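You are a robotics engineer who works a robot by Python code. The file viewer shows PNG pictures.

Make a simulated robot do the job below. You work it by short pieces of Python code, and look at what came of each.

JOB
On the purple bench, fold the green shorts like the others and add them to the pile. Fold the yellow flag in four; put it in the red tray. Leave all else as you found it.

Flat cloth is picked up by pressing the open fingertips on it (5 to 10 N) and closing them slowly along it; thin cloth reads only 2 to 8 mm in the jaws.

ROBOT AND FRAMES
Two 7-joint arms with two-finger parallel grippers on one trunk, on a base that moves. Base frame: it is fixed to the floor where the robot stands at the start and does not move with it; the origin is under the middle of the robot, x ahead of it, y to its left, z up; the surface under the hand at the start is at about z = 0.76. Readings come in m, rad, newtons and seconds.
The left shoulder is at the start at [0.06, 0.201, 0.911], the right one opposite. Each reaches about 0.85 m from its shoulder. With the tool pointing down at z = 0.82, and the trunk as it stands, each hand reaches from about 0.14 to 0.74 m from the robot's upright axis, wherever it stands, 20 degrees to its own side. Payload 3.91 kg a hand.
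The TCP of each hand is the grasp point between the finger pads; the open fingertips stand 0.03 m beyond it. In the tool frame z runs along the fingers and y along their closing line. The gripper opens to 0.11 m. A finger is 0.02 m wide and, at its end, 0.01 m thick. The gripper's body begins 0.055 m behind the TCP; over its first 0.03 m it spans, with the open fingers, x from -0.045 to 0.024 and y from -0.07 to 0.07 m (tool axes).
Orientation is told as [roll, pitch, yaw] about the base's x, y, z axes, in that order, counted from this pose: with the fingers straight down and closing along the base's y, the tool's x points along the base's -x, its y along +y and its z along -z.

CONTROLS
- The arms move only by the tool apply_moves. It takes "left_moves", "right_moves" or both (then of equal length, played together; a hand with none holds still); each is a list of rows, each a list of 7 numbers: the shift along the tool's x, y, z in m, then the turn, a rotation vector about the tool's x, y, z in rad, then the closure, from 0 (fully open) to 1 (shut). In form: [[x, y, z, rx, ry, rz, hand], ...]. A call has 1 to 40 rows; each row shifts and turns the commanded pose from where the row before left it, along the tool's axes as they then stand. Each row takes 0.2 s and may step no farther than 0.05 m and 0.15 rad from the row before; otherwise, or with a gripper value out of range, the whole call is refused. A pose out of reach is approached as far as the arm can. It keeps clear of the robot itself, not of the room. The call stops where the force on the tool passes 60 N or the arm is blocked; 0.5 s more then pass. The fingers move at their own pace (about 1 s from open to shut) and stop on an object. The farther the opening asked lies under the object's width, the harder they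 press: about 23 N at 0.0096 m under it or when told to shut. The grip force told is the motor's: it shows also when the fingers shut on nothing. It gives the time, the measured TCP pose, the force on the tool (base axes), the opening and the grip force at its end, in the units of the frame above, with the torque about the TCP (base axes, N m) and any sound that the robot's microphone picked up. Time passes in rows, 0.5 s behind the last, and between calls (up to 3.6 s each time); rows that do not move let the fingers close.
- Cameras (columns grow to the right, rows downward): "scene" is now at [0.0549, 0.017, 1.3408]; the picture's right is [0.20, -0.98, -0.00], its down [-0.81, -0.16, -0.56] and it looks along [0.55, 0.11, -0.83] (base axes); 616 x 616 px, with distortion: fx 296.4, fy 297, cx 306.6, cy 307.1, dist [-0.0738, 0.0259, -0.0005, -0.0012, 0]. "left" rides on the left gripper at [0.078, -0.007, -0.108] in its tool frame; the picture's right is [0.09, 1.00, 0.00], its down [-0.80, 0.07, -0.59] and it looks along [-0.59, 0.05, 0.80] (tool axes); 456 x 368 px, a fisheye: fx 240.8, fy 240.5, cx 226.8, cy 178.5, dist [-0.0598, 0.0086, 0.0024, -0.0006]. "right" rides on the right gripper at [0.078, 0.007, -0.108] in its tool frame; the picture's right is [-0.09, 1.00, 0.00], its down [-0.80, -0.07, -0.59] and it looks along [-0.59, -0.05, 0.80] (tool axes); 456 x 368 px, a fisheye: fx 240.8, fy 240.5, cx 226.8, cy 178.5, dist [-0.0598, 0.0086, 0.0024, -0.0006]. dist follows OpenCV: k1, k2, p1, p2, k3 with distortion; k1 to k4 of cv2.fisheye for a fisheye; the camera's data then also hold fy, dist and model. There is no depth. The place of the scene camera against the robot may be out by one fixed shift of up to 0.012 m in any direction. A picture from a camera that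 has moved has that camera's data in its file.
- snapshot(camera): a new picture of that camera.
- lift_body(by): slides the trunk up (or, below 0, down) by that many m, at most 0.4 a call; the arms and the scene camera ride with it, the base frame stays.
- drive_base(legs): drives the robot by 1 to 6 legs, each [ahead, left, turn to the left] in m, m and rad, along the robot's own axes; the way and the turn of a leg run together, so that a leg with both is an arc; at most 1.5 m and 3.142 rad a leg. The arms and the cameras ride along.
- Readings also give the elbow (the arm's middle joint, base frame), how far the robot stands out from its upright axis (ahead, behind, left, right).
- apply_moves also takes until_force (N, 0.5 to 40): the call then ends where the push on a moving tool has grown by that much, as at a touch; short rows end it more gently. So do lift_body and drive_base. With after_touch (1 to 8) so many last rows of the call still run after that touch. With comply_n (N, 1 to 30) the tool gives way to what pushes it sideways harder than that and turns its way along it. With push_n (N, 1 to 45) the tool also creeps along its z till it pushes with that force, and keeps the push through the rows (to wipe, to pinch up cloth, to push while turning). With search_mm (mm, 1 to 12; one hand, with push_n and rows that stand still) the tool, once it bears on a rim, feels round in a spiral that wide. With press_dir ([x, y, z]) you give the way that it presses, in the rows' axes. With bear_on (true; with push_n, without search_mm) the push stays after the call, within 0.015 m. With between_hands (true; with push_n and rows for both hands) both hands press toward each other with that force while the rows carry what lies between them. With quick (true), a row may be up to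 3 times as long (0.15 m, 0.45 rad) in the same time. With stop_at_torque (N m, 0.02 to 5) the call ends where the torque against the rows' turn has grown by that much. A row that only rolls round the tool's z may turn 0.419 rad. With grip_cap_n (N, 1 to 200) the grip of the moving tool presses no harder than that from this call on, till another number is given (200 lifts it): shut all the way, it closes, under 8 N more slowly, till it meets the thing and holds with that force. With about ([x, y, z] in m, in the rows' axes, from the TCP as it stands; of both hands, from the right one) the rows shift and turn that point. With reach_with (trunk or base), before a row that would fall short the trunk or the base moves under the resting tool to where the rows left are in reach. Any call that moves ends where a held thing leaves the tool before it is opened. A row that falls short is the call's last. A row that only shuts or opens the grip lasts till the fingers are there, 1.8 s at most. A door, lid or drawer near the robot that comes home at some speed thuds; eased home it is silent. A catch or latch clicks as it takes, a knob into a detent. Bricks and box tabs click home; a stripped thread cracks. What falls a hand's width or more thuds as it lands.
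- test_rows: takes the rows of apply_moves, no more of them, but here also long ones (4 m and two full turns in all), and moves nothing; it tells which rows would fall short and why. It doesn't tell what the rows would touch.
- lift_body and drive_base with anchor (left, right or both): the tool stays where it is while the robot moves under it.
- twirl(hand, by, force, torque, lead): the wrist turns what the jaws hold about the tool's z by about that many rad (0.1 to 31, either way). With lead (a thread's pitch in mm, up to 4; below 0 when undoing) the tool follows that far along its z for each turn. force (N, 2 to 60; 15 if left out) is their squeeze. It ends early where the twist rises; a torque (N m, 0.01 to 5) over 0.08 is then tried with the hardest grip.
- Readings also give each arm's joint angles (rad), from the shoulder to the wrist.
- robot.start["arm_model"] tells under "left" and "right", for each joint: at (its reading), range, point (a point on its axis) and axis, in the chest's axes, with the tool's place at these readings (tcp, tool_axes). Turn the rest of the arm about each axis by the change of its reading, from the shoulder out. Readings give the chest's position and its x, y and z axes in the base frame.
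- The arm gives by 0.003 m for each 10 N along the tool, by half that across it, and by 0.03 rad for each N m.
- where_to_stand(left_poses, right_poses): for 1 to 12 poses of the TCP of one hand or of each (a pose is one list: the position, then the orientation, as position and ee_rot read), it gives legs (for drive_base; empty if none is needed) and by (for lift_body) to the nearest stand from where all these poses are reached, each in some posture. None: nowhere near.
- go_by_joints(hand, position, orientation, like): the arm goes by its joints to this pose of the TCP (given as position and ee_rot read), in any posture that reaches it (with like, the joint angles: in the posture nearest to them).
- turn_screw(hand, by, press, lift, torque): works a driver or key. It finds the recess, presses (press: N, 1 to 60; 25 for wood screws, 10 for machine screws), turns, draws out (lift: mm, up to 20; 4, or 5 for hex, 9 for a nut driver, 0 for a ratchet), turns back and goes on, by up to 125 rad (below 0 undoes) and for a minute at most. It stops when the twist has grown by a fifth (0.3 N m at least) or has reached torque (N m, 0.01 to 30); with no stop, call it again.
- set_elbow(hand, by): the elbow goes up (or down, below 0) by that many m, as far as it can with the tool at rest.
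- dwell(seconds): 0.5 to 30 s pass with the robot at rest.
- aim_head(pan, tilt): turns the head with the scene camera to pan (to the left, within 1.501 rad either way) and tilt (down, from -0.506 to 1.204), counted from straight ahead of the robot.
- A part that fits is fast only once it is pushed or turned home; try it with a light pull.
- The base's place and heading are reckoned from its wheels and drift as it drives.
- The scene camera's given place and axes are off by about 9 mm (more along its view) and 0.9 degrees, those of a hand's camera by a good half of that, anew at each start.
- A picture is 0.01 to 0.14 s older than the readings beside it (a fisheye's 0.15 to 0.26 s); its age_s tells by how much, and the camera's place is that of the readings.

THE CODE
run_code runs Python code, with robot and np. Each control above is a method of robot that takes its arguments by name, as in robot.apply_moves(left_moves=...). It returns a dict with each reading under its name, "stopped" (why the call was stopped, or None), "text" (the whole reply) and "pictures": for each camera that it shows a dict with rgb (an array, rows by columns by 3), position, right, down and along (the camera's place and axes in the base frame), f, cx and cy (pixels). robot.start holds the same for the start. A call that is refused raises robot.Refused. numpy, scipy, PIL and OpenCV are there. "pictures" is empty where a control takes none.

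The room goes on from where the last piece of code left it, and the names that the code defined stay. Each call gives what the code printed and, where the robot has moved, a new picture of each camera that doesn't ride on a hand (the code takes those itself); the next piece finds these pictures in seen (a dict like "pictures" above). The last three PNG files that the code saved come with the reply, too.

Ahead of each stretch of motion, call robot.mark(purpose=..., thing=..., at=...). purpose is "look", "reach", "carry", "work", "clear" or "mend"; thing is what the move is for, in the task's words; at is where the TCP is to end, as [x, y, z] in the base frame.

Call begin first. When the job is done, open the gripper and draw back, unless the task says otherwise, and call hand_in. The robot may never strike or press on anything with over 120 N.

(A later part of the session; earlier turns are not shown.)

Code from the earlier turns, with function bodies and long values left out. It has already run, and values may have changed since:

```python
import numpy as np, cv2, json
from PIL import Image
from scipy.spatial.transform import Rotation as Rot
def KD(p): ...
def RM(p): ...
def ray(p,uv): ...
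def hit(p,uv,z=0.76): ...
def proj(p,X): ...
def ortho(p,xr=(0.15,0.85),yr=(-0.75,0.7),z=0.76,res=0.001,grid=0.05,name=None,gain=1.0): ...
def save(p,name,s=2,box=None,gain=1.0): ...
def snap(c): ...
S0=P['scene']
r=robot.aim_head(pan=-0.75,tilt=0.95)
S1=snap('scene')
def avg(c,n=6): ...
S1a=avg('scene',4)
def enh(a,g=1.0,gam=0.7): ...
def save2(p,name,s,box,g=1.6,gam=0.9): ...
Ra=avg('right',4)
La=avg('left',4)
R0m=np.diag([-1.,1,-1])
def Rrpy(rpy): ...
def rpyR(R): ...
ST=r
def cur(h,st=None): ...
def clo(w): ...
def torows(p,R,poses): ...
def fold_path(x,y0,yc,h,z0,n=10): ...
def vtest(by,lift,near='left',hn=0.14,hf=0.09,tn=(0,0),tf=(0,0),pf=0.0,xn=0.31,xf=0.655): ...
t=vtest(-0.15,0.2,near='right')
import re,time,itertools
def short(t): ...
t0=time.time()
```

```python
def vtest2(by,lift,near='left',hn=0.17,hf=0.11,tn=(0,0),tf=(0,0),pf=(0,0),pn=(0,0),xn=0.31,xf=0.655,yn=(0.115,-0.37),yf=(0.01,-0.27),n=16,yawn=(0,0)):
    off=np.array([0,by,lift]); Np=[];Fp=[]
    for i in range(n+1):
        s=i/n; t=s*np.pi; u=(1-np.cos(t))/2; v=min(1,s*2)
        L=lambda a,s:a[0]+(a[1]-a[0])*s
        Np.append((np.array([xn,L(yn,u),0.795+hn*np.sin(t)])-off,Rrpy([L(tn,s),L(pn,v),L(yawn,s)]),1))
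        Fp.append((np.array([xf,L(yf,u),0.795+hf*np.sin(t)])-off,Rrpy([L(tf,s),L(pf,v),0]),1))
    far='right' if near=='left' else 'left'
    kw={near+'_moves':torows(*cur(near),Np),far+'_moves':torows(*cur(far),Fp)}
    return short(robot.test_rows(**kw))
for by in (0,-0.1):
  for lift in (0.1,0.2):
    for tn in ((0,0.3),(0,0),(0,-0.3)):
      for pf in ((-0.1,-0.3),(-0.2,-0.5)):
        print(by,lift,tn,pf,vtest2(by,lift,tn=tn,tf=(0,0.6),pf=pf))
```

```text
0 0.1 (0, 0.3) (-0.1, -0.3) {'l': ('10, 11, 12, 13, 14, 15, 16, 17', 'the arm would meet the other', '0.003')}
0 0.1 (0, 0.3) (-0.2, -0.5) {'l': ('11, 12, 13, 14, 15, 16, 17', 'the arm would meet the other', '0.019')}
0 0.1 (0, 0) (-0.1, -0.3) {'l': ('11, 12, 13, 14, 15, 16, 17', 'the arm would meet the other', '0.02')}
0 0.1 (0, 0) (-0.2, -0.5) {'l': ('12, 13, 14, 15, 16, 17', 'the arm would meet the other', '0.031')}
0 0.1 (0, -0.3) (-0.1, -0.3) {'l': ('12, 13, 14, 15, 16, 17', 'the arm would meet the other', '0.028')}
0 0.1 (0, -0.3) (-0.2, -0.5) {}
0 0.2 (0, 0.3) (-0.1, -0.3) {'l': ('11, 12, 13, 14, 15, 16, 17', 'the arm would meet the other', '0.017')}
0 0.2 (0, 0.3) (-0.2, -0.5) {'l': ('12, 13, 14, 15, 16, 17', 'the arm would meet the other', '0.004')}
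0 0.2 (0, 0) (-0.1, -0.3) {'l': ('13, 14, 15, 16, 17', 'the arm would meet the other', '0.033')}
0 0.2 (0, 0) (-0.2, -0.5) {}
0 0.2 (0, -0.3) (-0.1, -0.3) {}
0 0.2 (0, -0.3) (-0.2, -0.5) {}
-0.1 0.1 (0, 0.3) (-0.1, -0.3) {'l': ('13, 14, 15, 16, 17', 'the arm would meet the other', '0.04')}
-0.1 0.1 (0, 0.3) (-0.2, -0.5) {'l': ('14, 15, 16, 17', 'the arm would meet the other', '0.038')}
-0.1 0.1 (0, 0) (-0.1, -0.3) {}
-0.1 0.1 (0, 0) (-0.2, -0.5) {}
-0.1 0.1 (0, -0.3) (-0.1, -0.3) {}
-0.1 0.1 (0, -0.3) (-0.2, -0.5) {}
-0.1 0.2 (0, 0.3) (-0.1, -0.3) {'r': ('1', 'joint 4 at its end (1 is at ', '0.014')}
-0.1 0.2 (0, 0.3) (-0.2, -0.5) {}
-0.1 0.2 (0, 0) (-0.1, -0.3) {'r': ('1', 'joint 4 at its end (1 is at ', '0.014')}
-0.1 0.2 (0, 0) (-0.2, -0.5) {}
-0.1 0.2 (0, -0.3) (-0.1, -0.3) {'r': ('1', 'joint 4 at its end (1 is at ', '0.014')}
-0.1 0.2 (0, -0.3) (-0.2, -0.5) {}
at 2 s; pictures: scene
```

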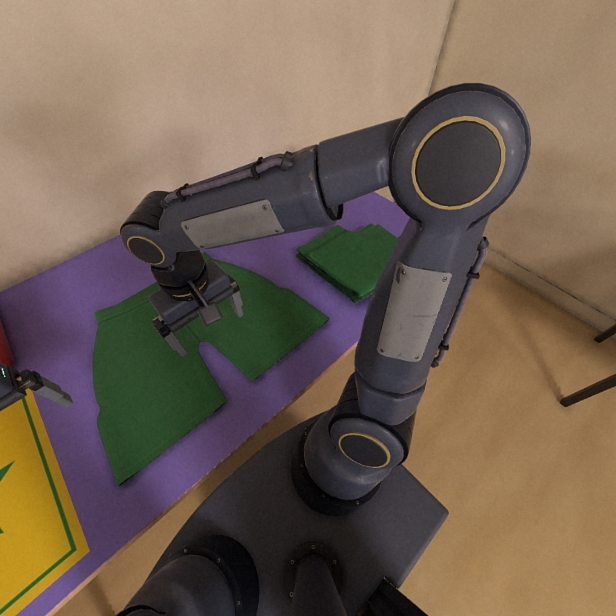

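```python
def show(r,keys=('position','ee_rot','contact_force','grip_width','grasp_force')):
    global ST; ST=r
    print('t',r['time'],'stopped:',r['stopped'])
    for h in ('left','right'):
        print(' ',h,*[f"{k}={r[h+'_'+k]}" for k in keys])
    known=('time','left_','right_','trunk travel','robot x','stands out','chest','head pan')
    for l in r['text'].split('\n'):
        if not l.startswith(known): print('  >>',l)
robot.mark(purpose='reach',thing='green shorts',at=[0.36,-0.208,0.914])
r=robot.lift_body(by=0.17,anchor='both'); show(r)
r=robot.drive_base(legs=[[0,-0.10,0]]); show(r)
r=robot.aim_head(pan=0.0,tilt=1.05); show(r)
print(r['robot x, y, heading'],r['chest position'],r['left_elbow'],r['right_elbow'])
S2=avg('scene',3); ortho(S2,name='a.png',xr=(0.15,1.0),yr=(-0.8,0.7),gain=1.3)
```

```text
t 4.9 stopped: None
  left position=[0.4005, 0.1946, 0.9211] ee_rot=[-0.002, 0.002, 0.0] contact_force=[-0.2, -0.4, 0.1] grip_width=0.11 grasp_force=0.1
  right position=[0.361, -0.108, 0.9135] ee_rot=[-0.002, 0.003, -0.002] contact_force=[0.2, 0.0, 0.2] grip_width=0.11 grasp_force=0.0
t 6.4 stopped: None
  left position=[0.4002, 0.0908, 0.9217] ee_rot=[-0.002, 0.002, 0.0] contact_force=[-0.1, -0.4, 0.3] grip_width=0.11 grasp_force=0.1
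  right position=[0.361, -0.2116, 0.9139] ee_rot=[0.0, 0.003, -0.002] contact_force=[0.1, 0.1, 0.1] grip_width=0.11 grasp_force=0.0
t 7.9 stopped: None
  left position=[0.4002, 0.0912, 0.9217] ee_rot=[-0.002, 0.002, 0.002] contact_force=[-0.2, -0.3, 0.4] grip_width=0.11 grasp_force=0.0
  right position=[0.361, -0.2112, 0.9141] ee_rot=[0.0, 0.003, -0.002] contact_force=[0.0, -0.1, 0.1] grip_width=0.11 grasp_force=0.0
[-0.0026, -0.1041, -0.006] [0.0017, -0.1035, 1.0802] [0.219, 0.18, 1.367] [0.231, -0.35, 1.368]
at 8 s; pictures: scene, a.png
```

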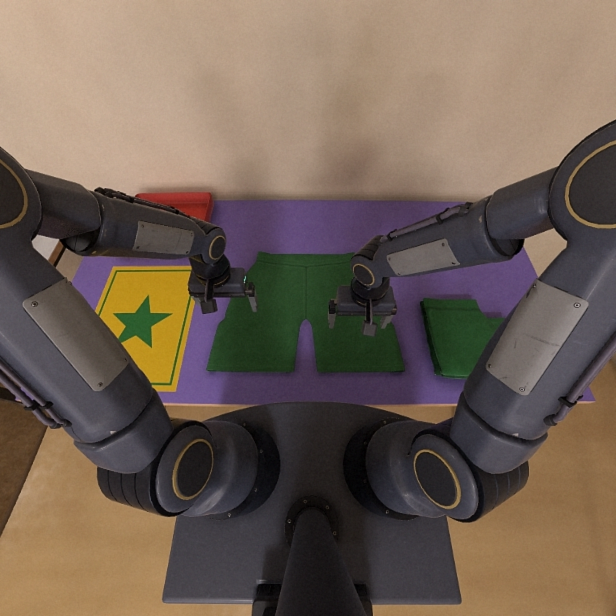

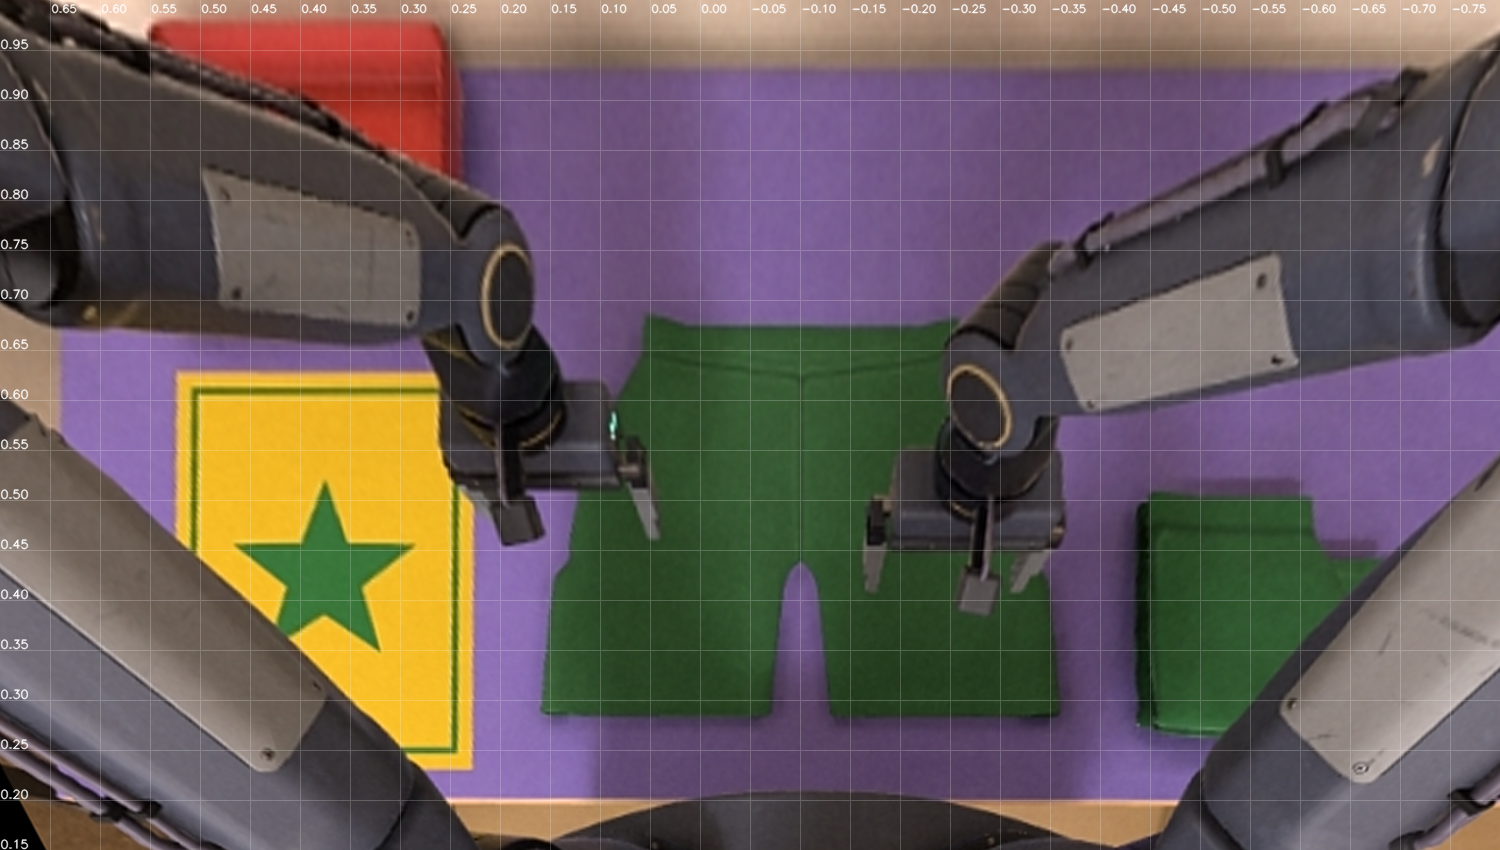

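```python
from scipy.interpolate import PchipInterpolator, CubicSpline
from scipy.spatial.transform import Slerp
CL={'left':0.0,'right':0.0}   # last commanded closure
def path(h,wps,n,ts=None,ease=True,start=None):
    """wps: list of (pos, rpy or R, width). returns n poses"""
    p0,Ra_=start[:2] if start else cur(h)
    c0=start[2] if start else CL[h]
    Ps=[p0]+[np.array(w[0],float) for w in wps]
    Rs=[Ra_]+[(Rrpy(w[1]) if np.ndim(w[1])==1 else w[1]) for w in wps]
    Cs=[c0]+[clo(w[2]) for w in wps]
    if ts is None:
        d=[max(np.linalg.norm(Ps[i+1]-Ps[i]),0.25*Rot.from_matrix(Rs[i].T@Rs[i+1]).magnitude(),1e-3) for i in range(len(wps))]
        ts=np.r_[0,np.cumsum(d)]; ts=ts/ts[-1]
    else: ts=np.r_[0,ts]
    s=np.arange(1,n+1)/n
    if ease: s=0.45*s+0.55*(s*s*(3-2*s))
    s=np.clip(s,0,1)
    pp=PchipInterpolator(ts,np.array(Ps))(s); rr=Slerp(ts,Rot.from_matrix(np.array(Rs)))(s).as_matrix(); cc=np.interp(s,ts,Cs)
    return list(zip(pp,rr,cc))
def okrows(rows,vm,wm):
    a=np.array(rows); return np.linalg.norm(a[:,:3],axis=1).max()<=vm and np.linalg.norm(a[:,3:6],axis=1).max()<=wm
def plan(left=None,right=None,vm=0.04,wm=0.13,nmin=1,ts=None,ease=True):
    for n in range(nmin,81):
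        kw={}
        for h,w in (('left',left),('right',right)):
            if w: kw[h+'_moves']=torows(*cur(h),path(h,w,n,ts,ease))
        if all(okrows(v,vm,wm) for v in kw.values()): return kw
    raise Exception('too long')
def run(kw,test=True,**opt):
    if test:
        t=robot.test_rows(**kw); s=short(t)
        if s: print('NOT RUN:',t['text']); return None
    r=robot.apply_moves(**kw,**opt)
    for h in ('left','right'):
        if h+'_moves' in kw: CL[h]=kw[h+'_moves'][-1][6]
    show(r); return r
def go(left=None,right=None,vm=0.04,wm=0.13,nmin=1,ts=None,ease=True,**opt):
    return run(plan(left,right,vm,wm,nmin,ts,ease),**opt)
PF=-0.15
def tcp_from_tip(tip,rpy): return np.array(tip,float)-0.03*Rrpy(rpy)[:,2]
pl=tcp_from_tip([0.31,0.122,0.805],[0,0,0]); pr=tcp_from_tip([0.655,0.021,0.805],[0,PF,0])
robot.mark(purpose='reach',thing='green shorts, left hem and waist corners',at=pl.tolist())
r=go(left=[(pl,[0,0,0],0.05)],right=[([0.56,-0.05,0.90],[0,PF*0.7,0],0.07),(pr,[0,PF,0],0.05)])
if r:
    L1=avg('left',3);R1=avg('right',3)
    ortho(L1,name='a.png',xr=(0.2,0.5),yr=(-0.1,0.35),res=0.0005,grid=0.02,gain=1.4)
    ortho(R1,name='b.png',xr=(0.5,0.8),yr=(-0.25,0.2),res=0.0005,grid=0.02,gain=1.4)
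    Image.fromarray(np.hstack([enh(L1['rgb'],1.3,0.9),enh(R1['rgb'],1.3,0.9)])).resize((1824,736)).save('c.png')
```

```text
t 11.3 stopped: None
  left position=[0.3093, 0.1217, 0.8353] ee_rot=[-0.004, 0.002, 0.0] contact_force=[-0.3, -0.1, 0.4] grip_width=0.0503 grasp_force=0.0
  right position=[0.6508, 0.0218, 0.8337] ee_rot=[0.0, -0.15, 0.002] contact_force=[0.2, 0.1, 0.1] grip_width=0.05 grasp_force=0.0
  >> left joints allow a turn about the tool's z of: [4.189, -4.363]
  >> right joints allow a turn about the tool's z of: [2.443, -3.491]
at 11 s; pictures: scene, a.png, b.png, c.png
```

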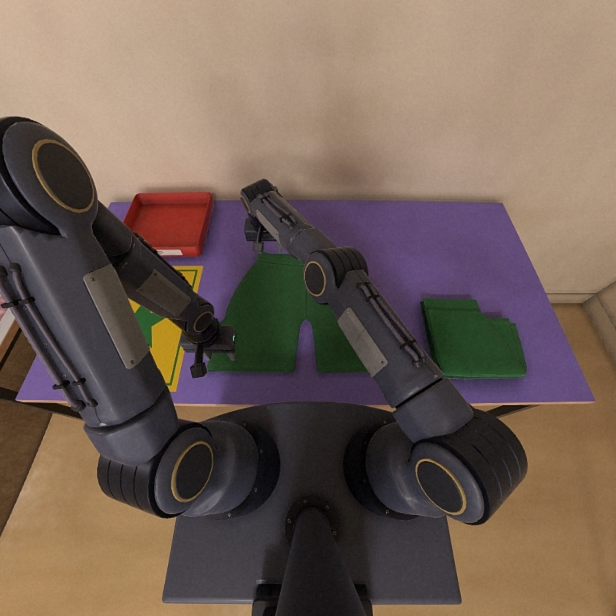

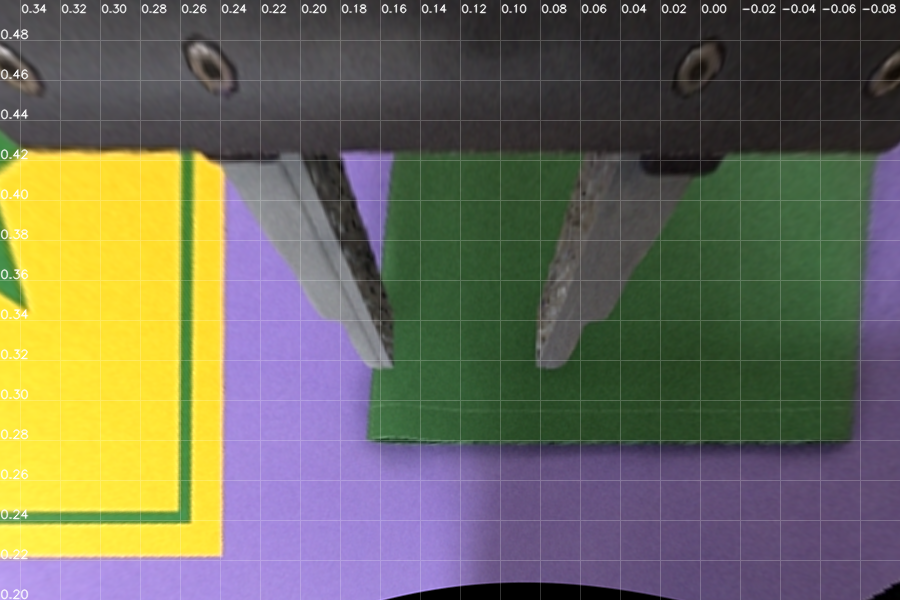

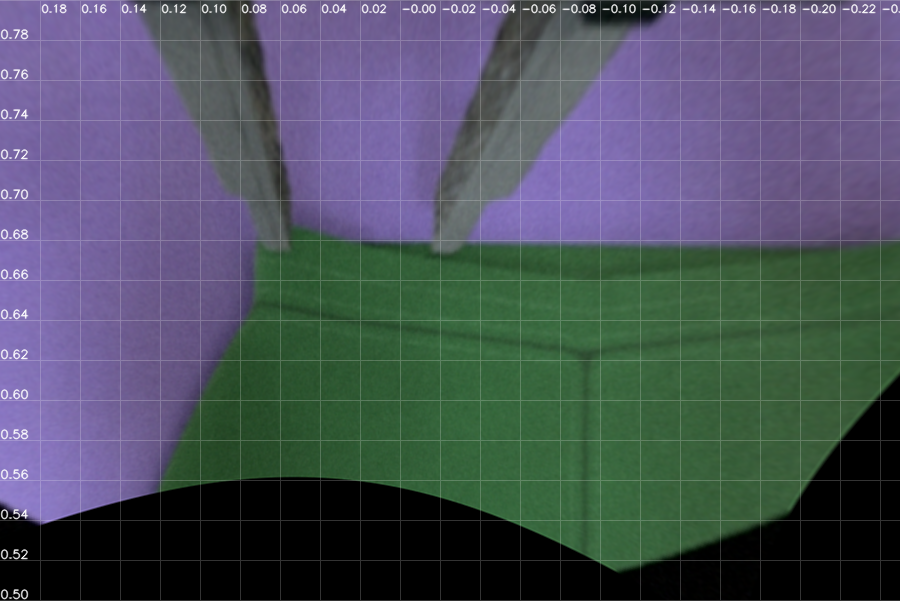

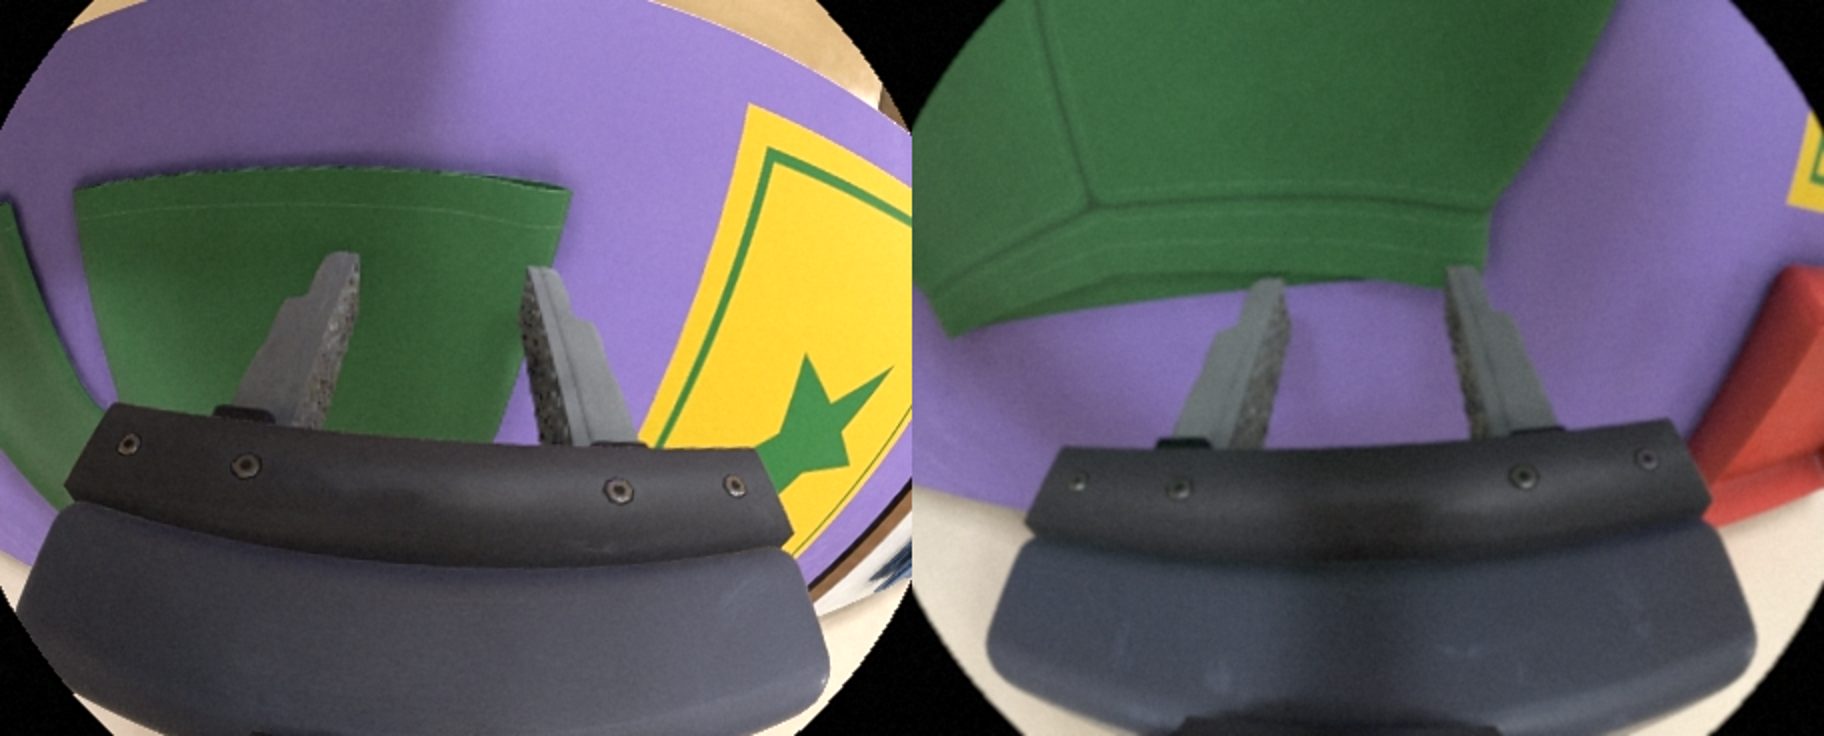

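```python
from scipy.optimize import least_squares
S3=avg('scene',3)
obs=[] # (cam name, pic, point name, uv)
def add(cam,p,d,z=0.76):
    for k,(x,y) in d.items(): obs.append((cam,p,k,proj(p,[x,y,z])[0]))
add('scene',S0,dict(fsL=(0.457,0.468),fsR=(0.457,0.288),fsT=(0.522,0.377),fsBL=(0.351,0.435),fsBR=(0.351,0.322),fNR=(0.233,0.230),fFL=(0.630,0.525),LO=(0.288,0.160),LI=(0.284,-0.069),RI=(0.285,-0.129),RO=(0.285,-0.360),cr=(0.440,-0.099),wL=(0.690,0.055)))
add('scene',S1,dict(LO=(0.282,0.157),LI=(0.280,-0.072),RI=(0.279,-0.132),RO=(0.279,-0.362),cr=(0.434,-0.101),wL=(0.686,0.052),fNR=(0.228,0.227),fsR=(0.452,0.284),wR=(0.678,-0.263)))
add('scene',S2,dict(fsL=(0.455,0.466),fsR=(0.455,0.284),fsT=(0.520,0.375),fsBR=(0.348,0.319),fNR=(0.230,0.227),fFL=(0.628,0.524),LO=(0.287,0.158),LI=(0.286,-0.071),RI=(0.285,-0.131),RO=(0.286,-0.360),cr=(0.438,-0.101),wL=(0.685,0.053),J=(0.622,-0.101)))
add('left',La,dict(fsL=(0.452,0.484),fsR=(0.452,0.296),fsBL=(0.342,0.449),fsBR=(0.342,0.332),LI=(0.275,-0.073),cr=(0.434,-0.100),wR=(0.683,-0.267)))
add('right',Ra,dict(LO=(0.286,0.183),LI=(0.283,-0.058),RI=(0.282,-0.119),RO=(0.281,-0.354),cr=(0.442,-0.090),fFR=(0.642,0.247),fsR=(0.462,0.311)))
add('left',L1,dict(LO=(0.2805,0.1665),LI=(0.280,-0.0755),fNR=(0.222,0.239),fsBR=(0.344,0.336)))
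add('right',R1,dict(J=(0.623,-0.0935)))
fo=[] # finger obs: cam,pic,hand pose,side,width,extra,uv
def addf(cam,p,pos,rpy,w,side,xy,ex=0.0): fo.append((cam,p,np.array(pos),Rrpy(rpy),w,side,ex,proj(p,[*xy,0.76])[0]))
l0=([0.4004,0.1948,0.9219],[-0.002,0.002,0]); r0=([0.3609,-0.108,0.9143],[0,0.003,-0.002])
l2=([0.4002,0.0912,0.9217],[-0.002,0.002,0.002]); r2=([0.361,-0.2112,0.9141],[0,0.003,-0.002])
l3=([0.3093,0.1217,0.8353],[-0.004,0.002,0]); r3=([0.6508,0.0218,0.8337],[0,-0.15,0.002])
addf('left',L1,*l3,0.0503,1,(0.316,0.1535)); addf('left',L1,*l3,0.0503,-1,(0.316,0.0815))
addf('right',R1,*r3,0.05,1,(0.674,0.0555)); addf('right',R1,*r3,0.05,-1,(0.674,-0.016))
addf('left',La,*l0,0.11,1,(0.447,0.306)); addf('left',La,*l0,0.11,-1,(0.446,0.076))
addf('right',Ra,*r0,0.11,1,(0.413,-0.003)); addf('right',Ra,*r0,0.11,-1,(0.408,-0.225))
addf('scene',S2,*l2,0.11,-1,(0.460,0.045),0.004); addf('scene',S2,*r2,0.11,1,(0.409,-0.171),0.004); addf('scene',S2,*r2,0.11,-1,(0.409,-0.319),0.004)
addf('scene',S0,*l0,0.11,1,(0.490,0.312),0.004); addf('scene',S0,*l0,0.11,-1,(0.490,0.157),0.004); addf('scene',S0,*r0,0.11,1,(0.431,-0.076),0.004); addf('scene',S0,*r0,0.11,-1,(0.431,-0.229),0.004)
def corr(p,e):
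    q=dict(p); R=RM(p); q['position']=np.array(p['position'])+R@e[:3]; R2=R@Rot.from_rotvec(e[3:6]).as_matrix()
    q['right'],q['down'],q['along']=R2[:,0],R2[:,1],R2[:,2]; return q
def solve(zt=None,zs=None):
    names=sorted({o[2] for o in obs}); ci={'scene':0,'left':1,'right':2}
    x0=np.r_[np.zeros(18),0.76,0.006,0.01,0.0,np.concatenate([hit(*[(o[1],o[3]) for o in obs if o[2]==k][0])[0,:2] for k in names])]
    def f(x):
        res=[]
        for cam,p,k,uv in obs:
            i=names.index(k); X=np.r_[x[22+2*i:24+2*i],x[18]+(0.001 if k[0]=='f' else x[19])]
            res+=list((proj(corr(p,x[6*ci[cam]:6*ci[cam]+6]),X)[0]-uv)/1.0)
        for cam,p,pos,R,w,s,ex,uv in fo:
            X=pos+R@np.array([x[20],s*(w/2+x[21]+ex),0.03])
            res+=list((proj(corr(p,x[6*ci[cam]:6*ci[cam]+6]),X)[0]-uv)/1.5)
        sg=np.r_[[0.005,0.005,0.007],[0.009]*3,[0.003]*3,[0.006]*3,[0.003]*3,[0.006]*3]
        res+=list(x[:18]/sg)+[(x[18]-(zt or 0.76))/(0.001 if zt else 0.01),(x[19]-(zs or 0.006))/0.005,(x[20]-0.009)/0.002,x[21]/0.002]
        return np.array(res)
    s=least_squares(f,x0,loss='soft_l1',x_scale=0.01); x=s.x
    E={c:x[6*i:6*i+6] for c,i in ci.items()}
    print('rms',np.sqrt(np.mean(s.fun**2)),'zt,ts,fx,gap',x[18:22].round(4))
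    for c in E: print(c,E[c].round(4))
    pts={k:x[22+2*i:24+2*i].round(4) for i,k in enumerate(names)}; print(pts)
    return E,pts,x[18]
E,pts,ZT=solve()
ortho(corr(S3,E['scene']),name='a.png',xr=(0.2,0.6),yr=(-0.8,-0.3),z=0.80,res=0.0005,grid=0.02,gain=1.8)
ortho(corr(S3,E['scene']),name='b.png',xr=(0.6,1.0),yr=(0.15,0.65),z=0.80,res=0.0005,grid=0.02,gain=1.4)
```

```text
rms 0.48972750350668226 zt,ts,fx,gap [0.7612 0.0045 0.0123 0.0017]
scene [-0.0051  0.0021 -0.0074  0.0023 -0.0074 -0.0064]
left [ 0.0044  0.0007  0.0048 -0.0011 -0.0004 -0.0052]
right [ 0.     -0.0018  0.0016  0.0017 -0.0005 -0.014 ]
{'J': array([ 0.6207, -0.0892]), 'LI': array([ 0.2813, -0.0616]), 'LO': array([0.2813, 0.1681]), 'RI': array([ 0.2809, -0.1209]), 'RO': array([ 0.2827, -0.3509]), 'cr': array([ 0.4353, -0.0899]), 'fFL': array([0.6241, 0.5415]), 'fFR': array([0.6258, 0.2376]), 'fNR': array([0.2257, 0.2385]), 'fsBL': array([0.3438, 0.4466]), 'fsBR': array([0.3435, 0.3328]), 'fsL': array([0.4506, 0.4814]), 'fsR': array([0.4518, 0.2982]), 'fsT': array([0.5161, 0.3902]), 'wL': array([0.6847, 0.0666]), 'wR': array([ 0.6798, -0.2496])}
at 11 s; pictures: a.png, b.png
```

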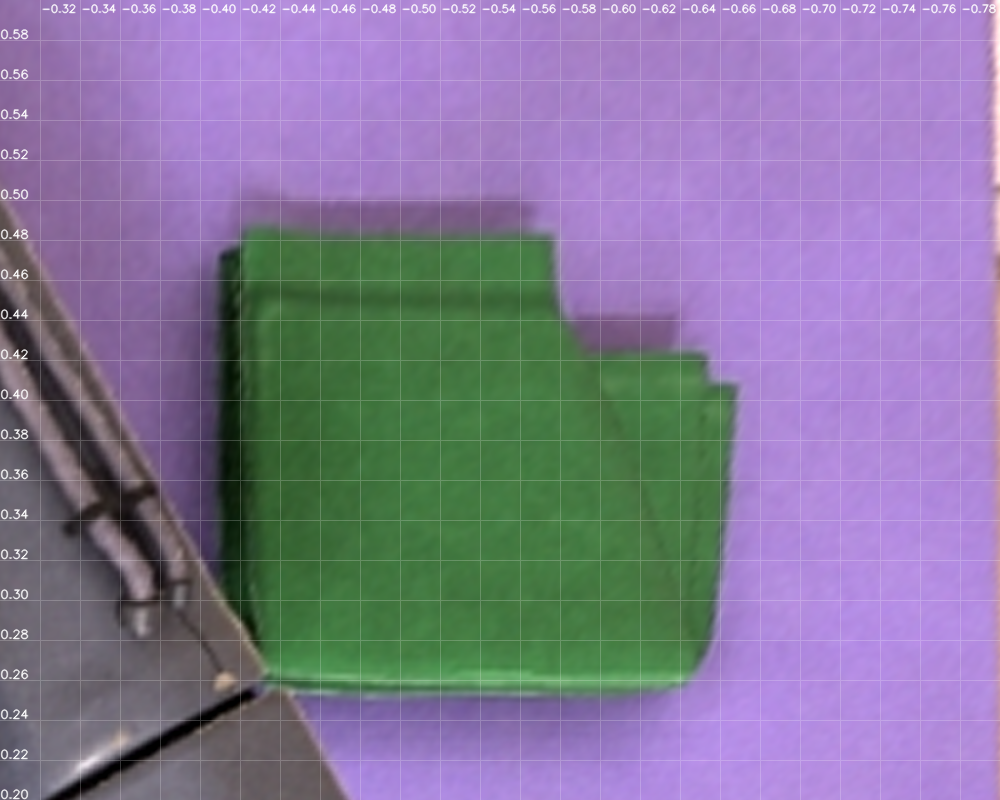

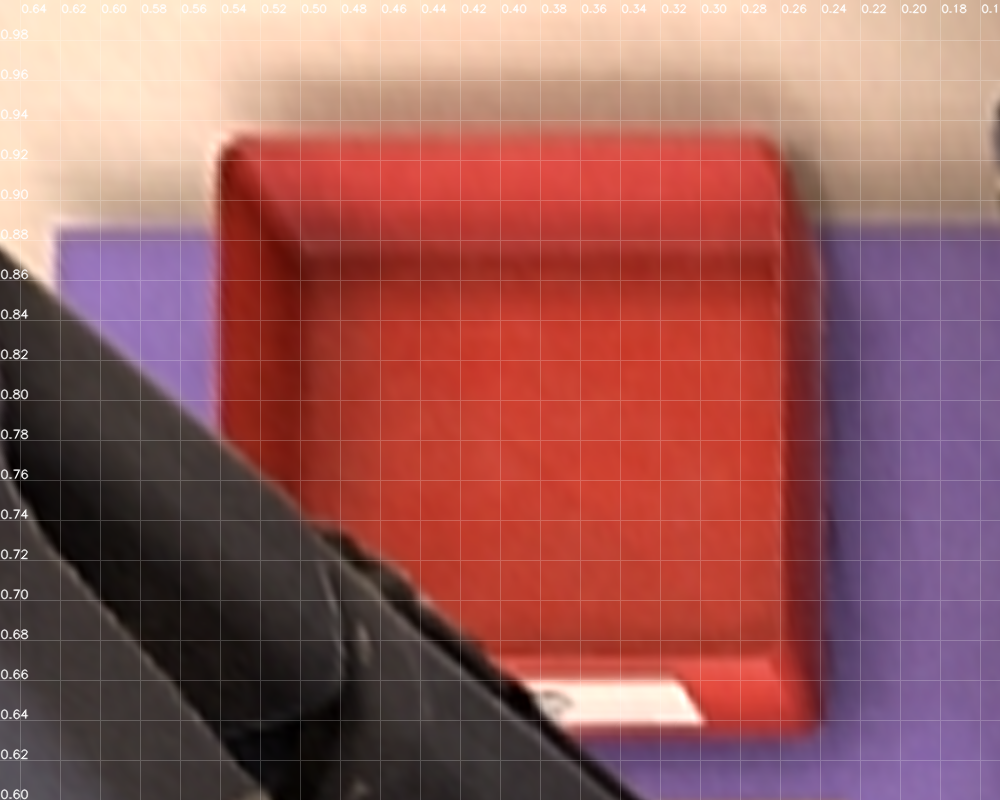

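```python
def cs(c,n=3): return corr(avg(c,n),E[c])
pl=tcp_from_tip([0.31,0.130,0.757],[0,0,0]); pr=tcp_from_tip([0.653,0.029,0.758],[0,PF,0])
robot.mark(purpose='reach',thing='green shorts, left hem and waist corners',at=pl.tolist())
up=np.array([0,0,0.025])
r=go(left=[(pl+up,[0,0,0],0.05),(pl,[0,0,0],0.05)],right=[(pr+up,[0,PF,0],0.05),(pr,[0,PF,0],0.05)],vm=0.008,ease=False,until_force=4)
def hands(name='c.png',g=1.4):
    global Lh,Rh
    Lh=cs('left');Rh=cs('right')
    Image.fromarray(np.hstack([enh(Lh['rgb'],g,0.9)[::-1,::-1],enh(Rh['rgb'],g,0.9)[::-1,::-1]])).resize((1824,736),Image.BICUBIC).save(name)
hands()
```

```text
NOT RUN: right hand would fall short: row 6 (row 6: joint 4 at its end (1 is at the shoulder); short by 0.007 m and 0.0 rad; the last pose is in reach with the trunk moved by -0.05 m; with reach_with the robot looks for a place from which the rows are in reach)
at 11 s; pictures: scene, c.png
```

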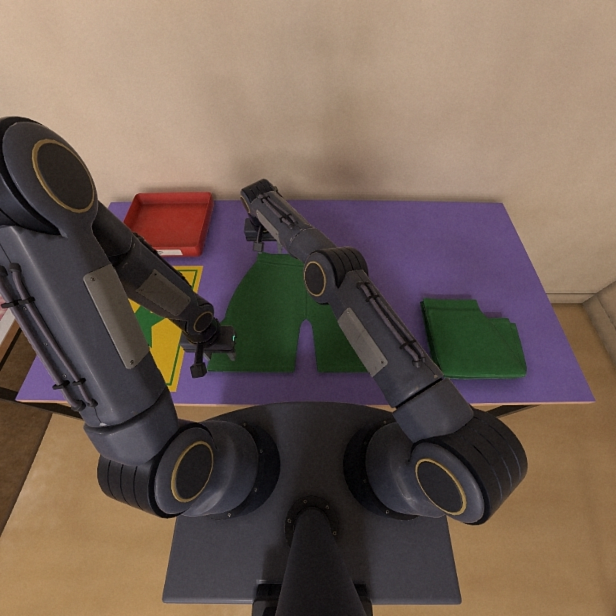

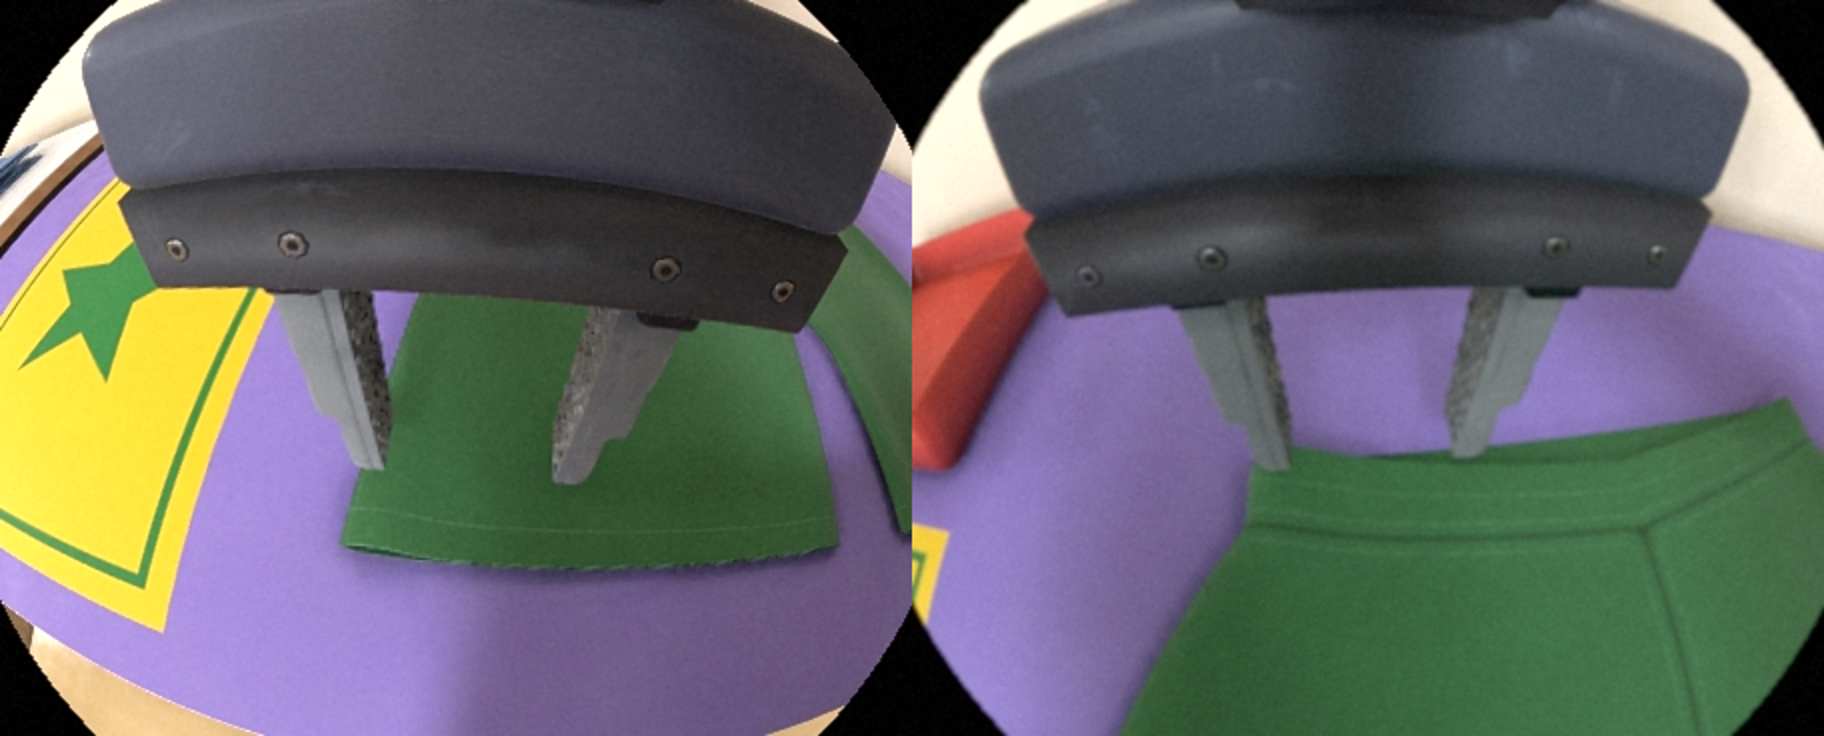

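```python
def foldposes(x,y0,y1,z0,z1,h,roll,pitch,n,c=1.0):
    out=[]
    for i in range(1,n+1):
        s=i/n; t=s*np.pi; u=(1-np.cos(t))/2; v=min(1,s*2)
        rpy=[roll[0]+(roll[1]-roll[0])*s,pitch[0]+(pitch[1]-pitch[0])*v,0]
        tip=[x,y0+(y1-y0)*u,z0+(z1-z0)*u+h*np.sin(t)]
        out.append((tcp_from_tip(tip,rpy),Rrpy(rpy),c))
    return out
for pf in (-0.2,-0.25,-0.3):
  for rn in (0,0.3,0.5):
    Lp=[(tcp_from_tip([0.31,0.130,0.752],[0,0,0]),Rrpy([0,0,0]),0.5)]+foldposes(0.31,0.105,-0.31,0.765,0.775,0.16,(0,rn),(0,0),16)+[(tcp_from_tip([0.31,-0.37,0.79],[rn,0,0]),Rrpy([rn,0,0]),0.5)]
    Rp=[(tcp_from_tip([0.653,0.029,0.752],[0,pf,0]),Rrpy([0,pf,0]),0.5)]+foldposes(0.653,0.005,-0.21,0.765,0.775,0.085,(0,0.5),(pf,-0.4),16)+[(tcp_from_tip([0.653,-0.27,0.79],[0.5,-0.4,0]),Rrpy([0.5,-0.4,0]),0.5)]
    print(pf,rn,short(robot.test_rows(left_moves=torows(*cur('left'),Lp),right_moves=torows(*cur('right'),Rp))))
```

```text
-0.2 0 {}
-0.2 0.3 {}
-0.2 0.5 {}
-0.25 0 {}
-0.25 0.3 {}
-0.25 0.5 {}
-0.3 0 {}
-0.3 0.3 {}
-0.3 0.5 {}
at 11 s; pictures: scene
```

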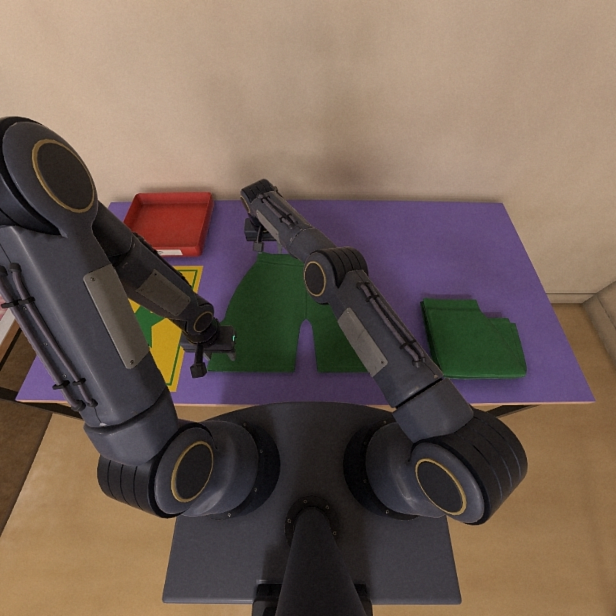

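```python
PF=-0.22
pl=tcp_from_tip([0.31,0.130,0.757],[0,0,0]); pr=tcp_from_tip([0.657,0.029,0.759],[0,PF,0])
robot.mark(purpose='reach',thing='green shorts, left hem and waist corners',at=pl.tolist())
r=go(left=[(pl+up,[0,0,0],0.05),(pl,[0,0,0],0.05)],right=[(pr+up,[0,PF,0],0.05),(pr,[0,PF,0],0.05)],vm=0.008,ease=False,until_force=4)
hands()
```

```text
t 14.0 stopped: stopped in row 7 (left hand): the force on the tool changed by as much as was asked; the commanded pose now lies on the row's line, as far along as the tool got
  left position=[0.3098, 0.1301, 0.793] ee_rot=[0.003, -0.005, 0.0] contact_force=[-0.3, 0.1, 2.5] grip_width=0.05 grasp_force=0.1
  right position=[0.651, 0.0292, 0.7955] ee_rot=[-0.004, -0.217, 0.0] contact_force=[0.6, -0.2, 1.3] grip_width=0.05 grasp_force=0.1
  >> left joints allow a turn about the tool's z of: [5.76, -5.934]
  >> right joints allow a turn about the tool's z of: [2.269, -3.665]
  >> stopped in row 7 (left hand): the force on the tool changed by as much as was asked; the commanded pose now lies on the row's line, as far along as the tool got
at 14 s; pictures: scene, c.png
```

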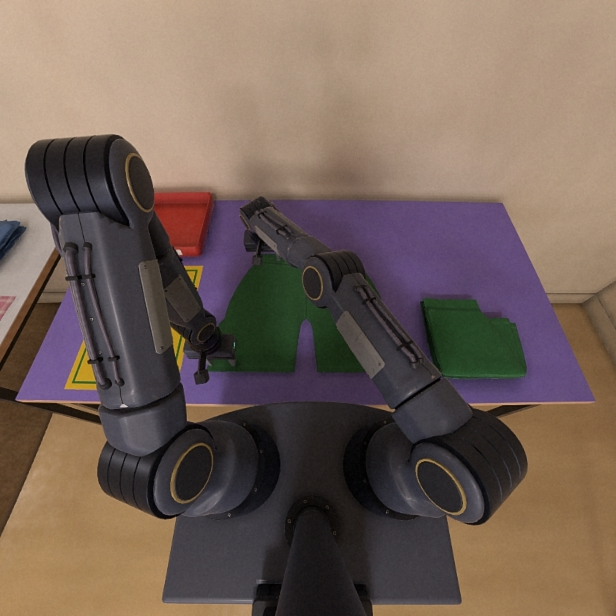

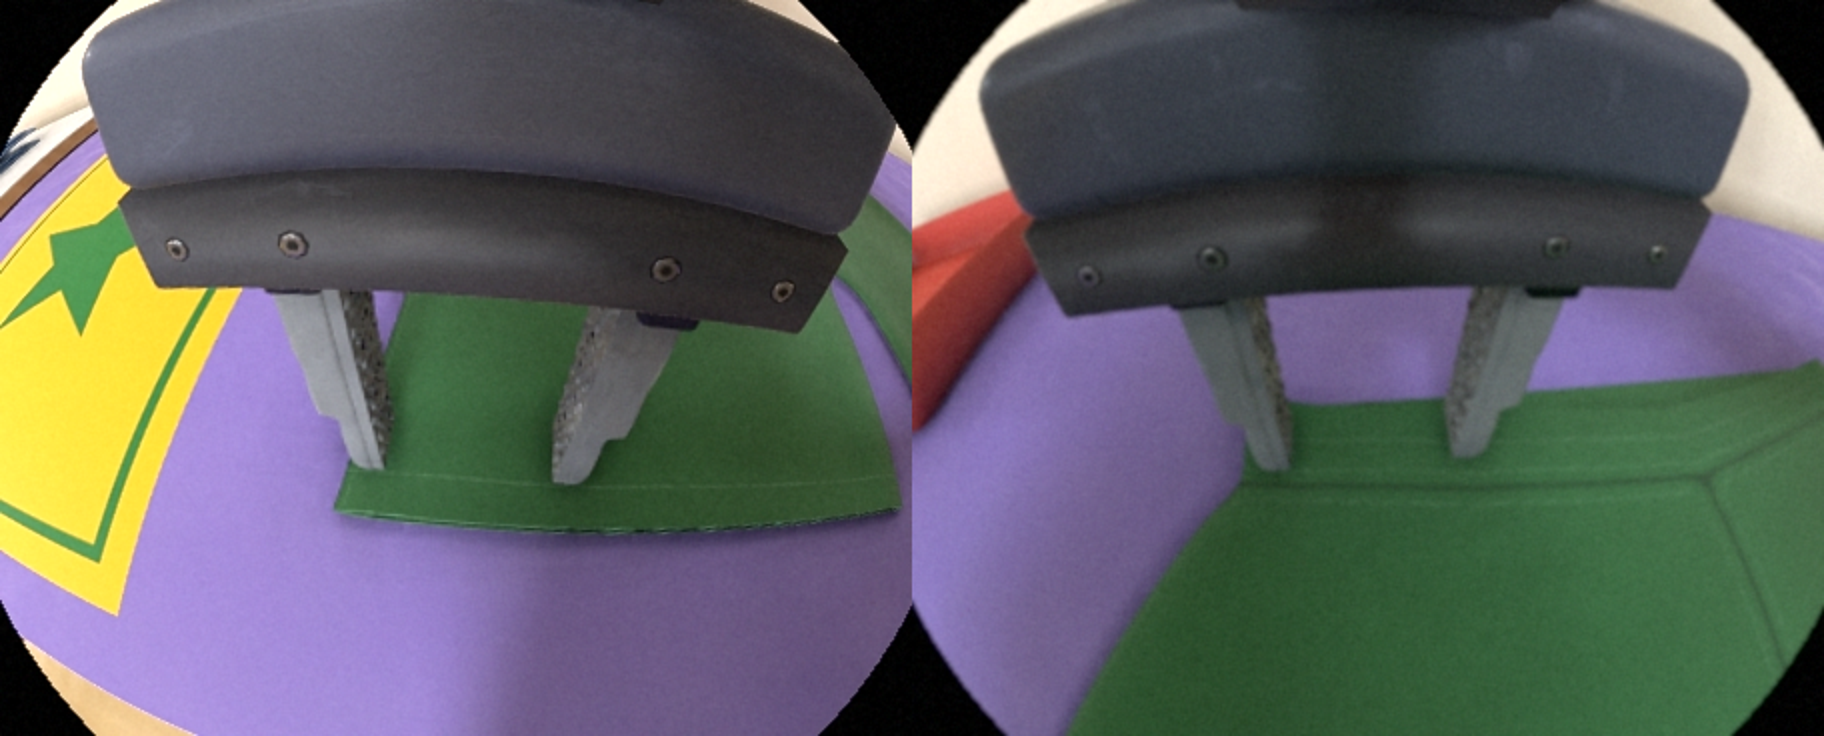

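```python
def pinchrows(w0,dy,n=11,pre=5,post=3,dx=0.0):
    c0=clo(w0); rows=[[0,0,0,0,0,0,c0] for _ in range(pre)]
    for i in range(1,n+1): rows.append([dx/n,dy/n,0,0,0,0,c0+(1-c0)*i/n])
    rows+=[[0,0,0,0,0,0,1.0] for _ in range(post)]
    return rows
robot.mark(purpose='reach',thing='green shorts, pinch the left edge',at=[0.31,0.11,0.792])
r=run(dict(left_moves=pinchrows(0.05,-0.02),right_moves=pinchrows(0.05,-0.02)),test=False,push_n=7)
hands()
```

```text
t 18.0 stopped: None
  left position=[0.3107, 0.1107, 0.7927] ee_rot=[0.002, -0.004, -0.005] contact_force=[0.2, 1.1, 5.0] grip_width=0.0097 grasp_force=22.0
  right position=[0.6507, 0.0112, 0.7946] ee_rot=[0.007, -0.222, -0.003] contact_force=[-1.5, 2.2, 6.7] grip_width=0.0085 grasp_force=11.4
  >> left joints allow a turn about the tool's z of: [5.76, -5.76]
  >> right joints allow a turn about the tool's z of: [2.443, -3.665]
at 18 s; pictures: scene, c.png
```

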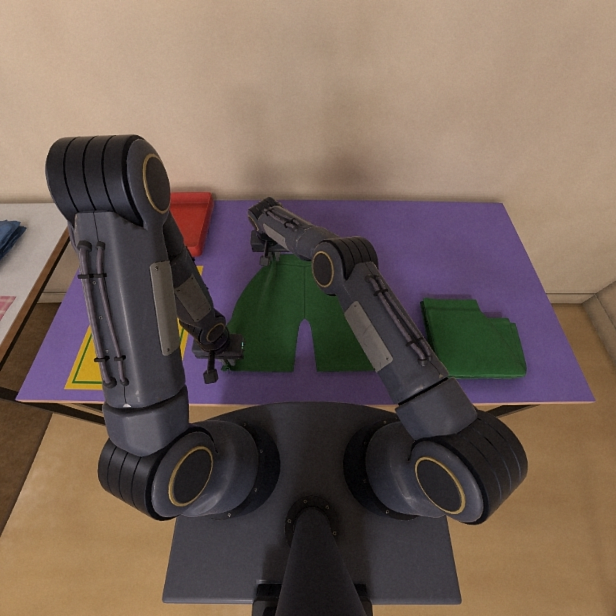

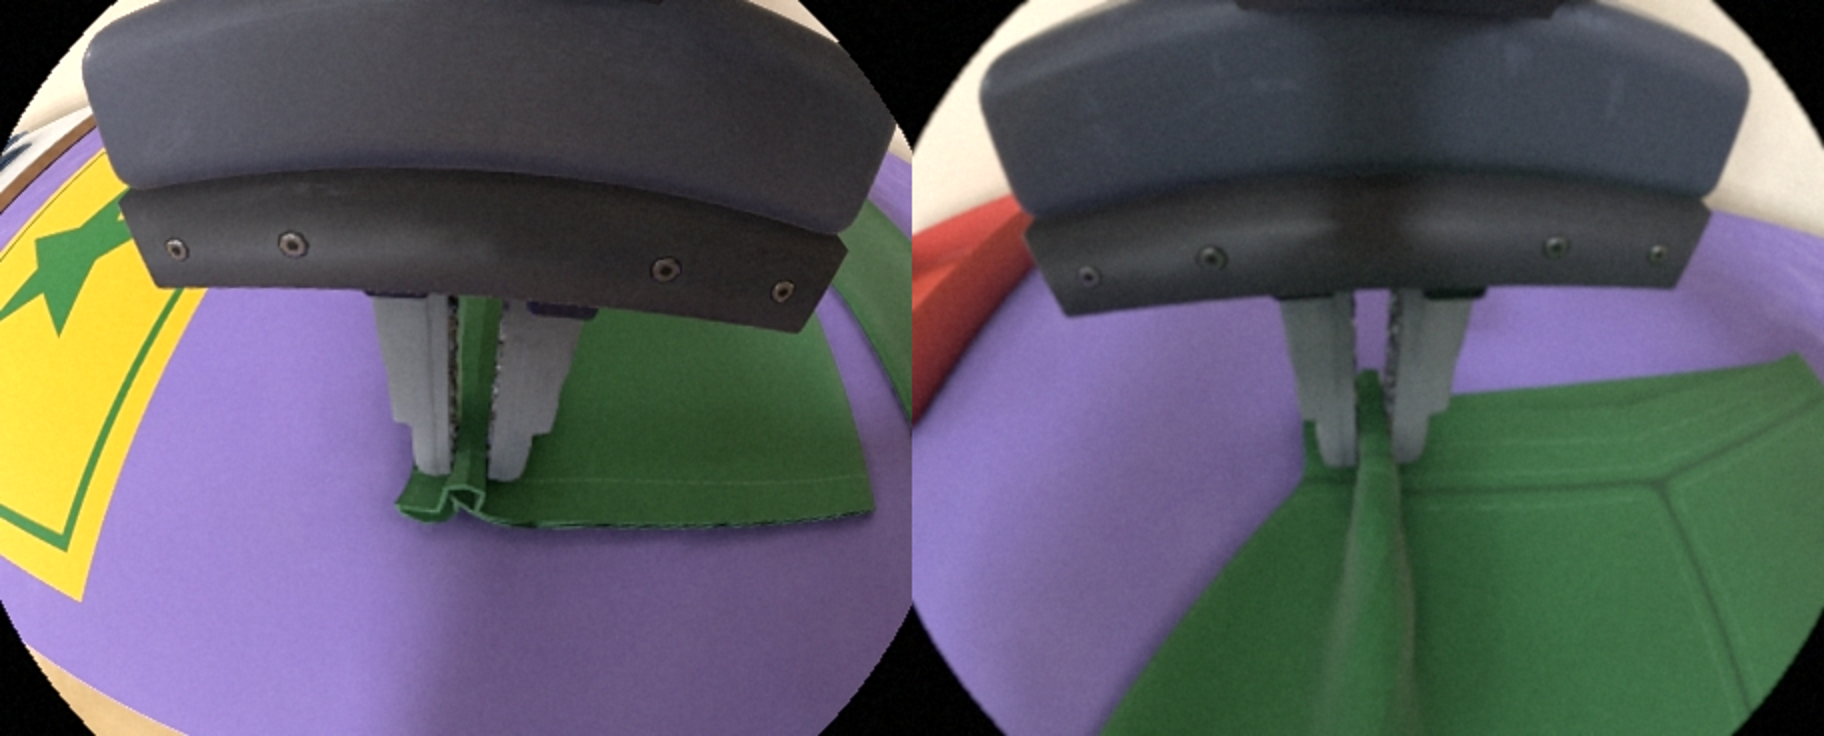

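```python
def tip(h,st=None):
    p,R=cur(h,st); return p+0.03*R[:,2]
def arc(x,y0,y1,z0,z1,h,roll,pitch,ss,c=1.0):
    out=[]
    for s in ss:
        u=(1-np.cos(s*np.pi))/2; v=min(1,s*2); k=1-(2*u-1)**2
        rpy=[roll[0]+(roll[1]-roll[0])*s,pitch[0]+(pitch[1]-pitch[0])*v,0]
        t=[x,y0+(y1-y0)*u,z0+(z1-z0)*u+h*k**0.75]
        out.append((tcp_from_tip(t,rpy),Rrpy(rpy),c))
    return out
AL=dict(x=0.3105,y0=0.1107,y1=-0.283,z0=0.764,z1=0.778,h=0.15,roll=(0,0.5),pitch=(0,0))
AR=dict(x=0.657,y0=0.0112,y1=-0.185,z0=0.766,z1=0.780,h=0.07,roll=(0,0.5),pitch=(-0.22,-0.35))
ss=np.linspace(0,1,29)[1:]
full=dict(left_moves=torows(*cur('left'),arc(ss=ss,**AL)),right_moves=torows(*cur('right'),arc(ss=ss,**AR)))
print(short(robot.test_rows(**full)))
robot.mark(purpose='work',thing='green shorts, fold left half over right',at=tcp_from_tip([0.31,-0.283,0.778],[0.5,0,0]).tolist())
r=run({k:v[:14] for k,v in full.items()})
hands()
```

```text
{}
t 21.9 stopped: None
  left position=[0.3106, -0.0938, 0.9476] ee_rot=[0.25, 0.004, 0.004] contact_force=[0.1, -0.6, -0.4] grip_width=0.0095 grasp_force=22.4
  right position=[0.6459, -0.097, 0.868] ee_rot=[0.241, -0.347, 0.0] contact_force=[-0.3, 0.0, -0.1] grip_width=0.0085 grasp_force=11.2
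  >> left joints allow a turn about the tool's z of: [4.712, -2.793]
  >> right joints allow a turn about the tool's z of: [2.967, -3.84]
at 22 s; pictures: scene, c.png
```

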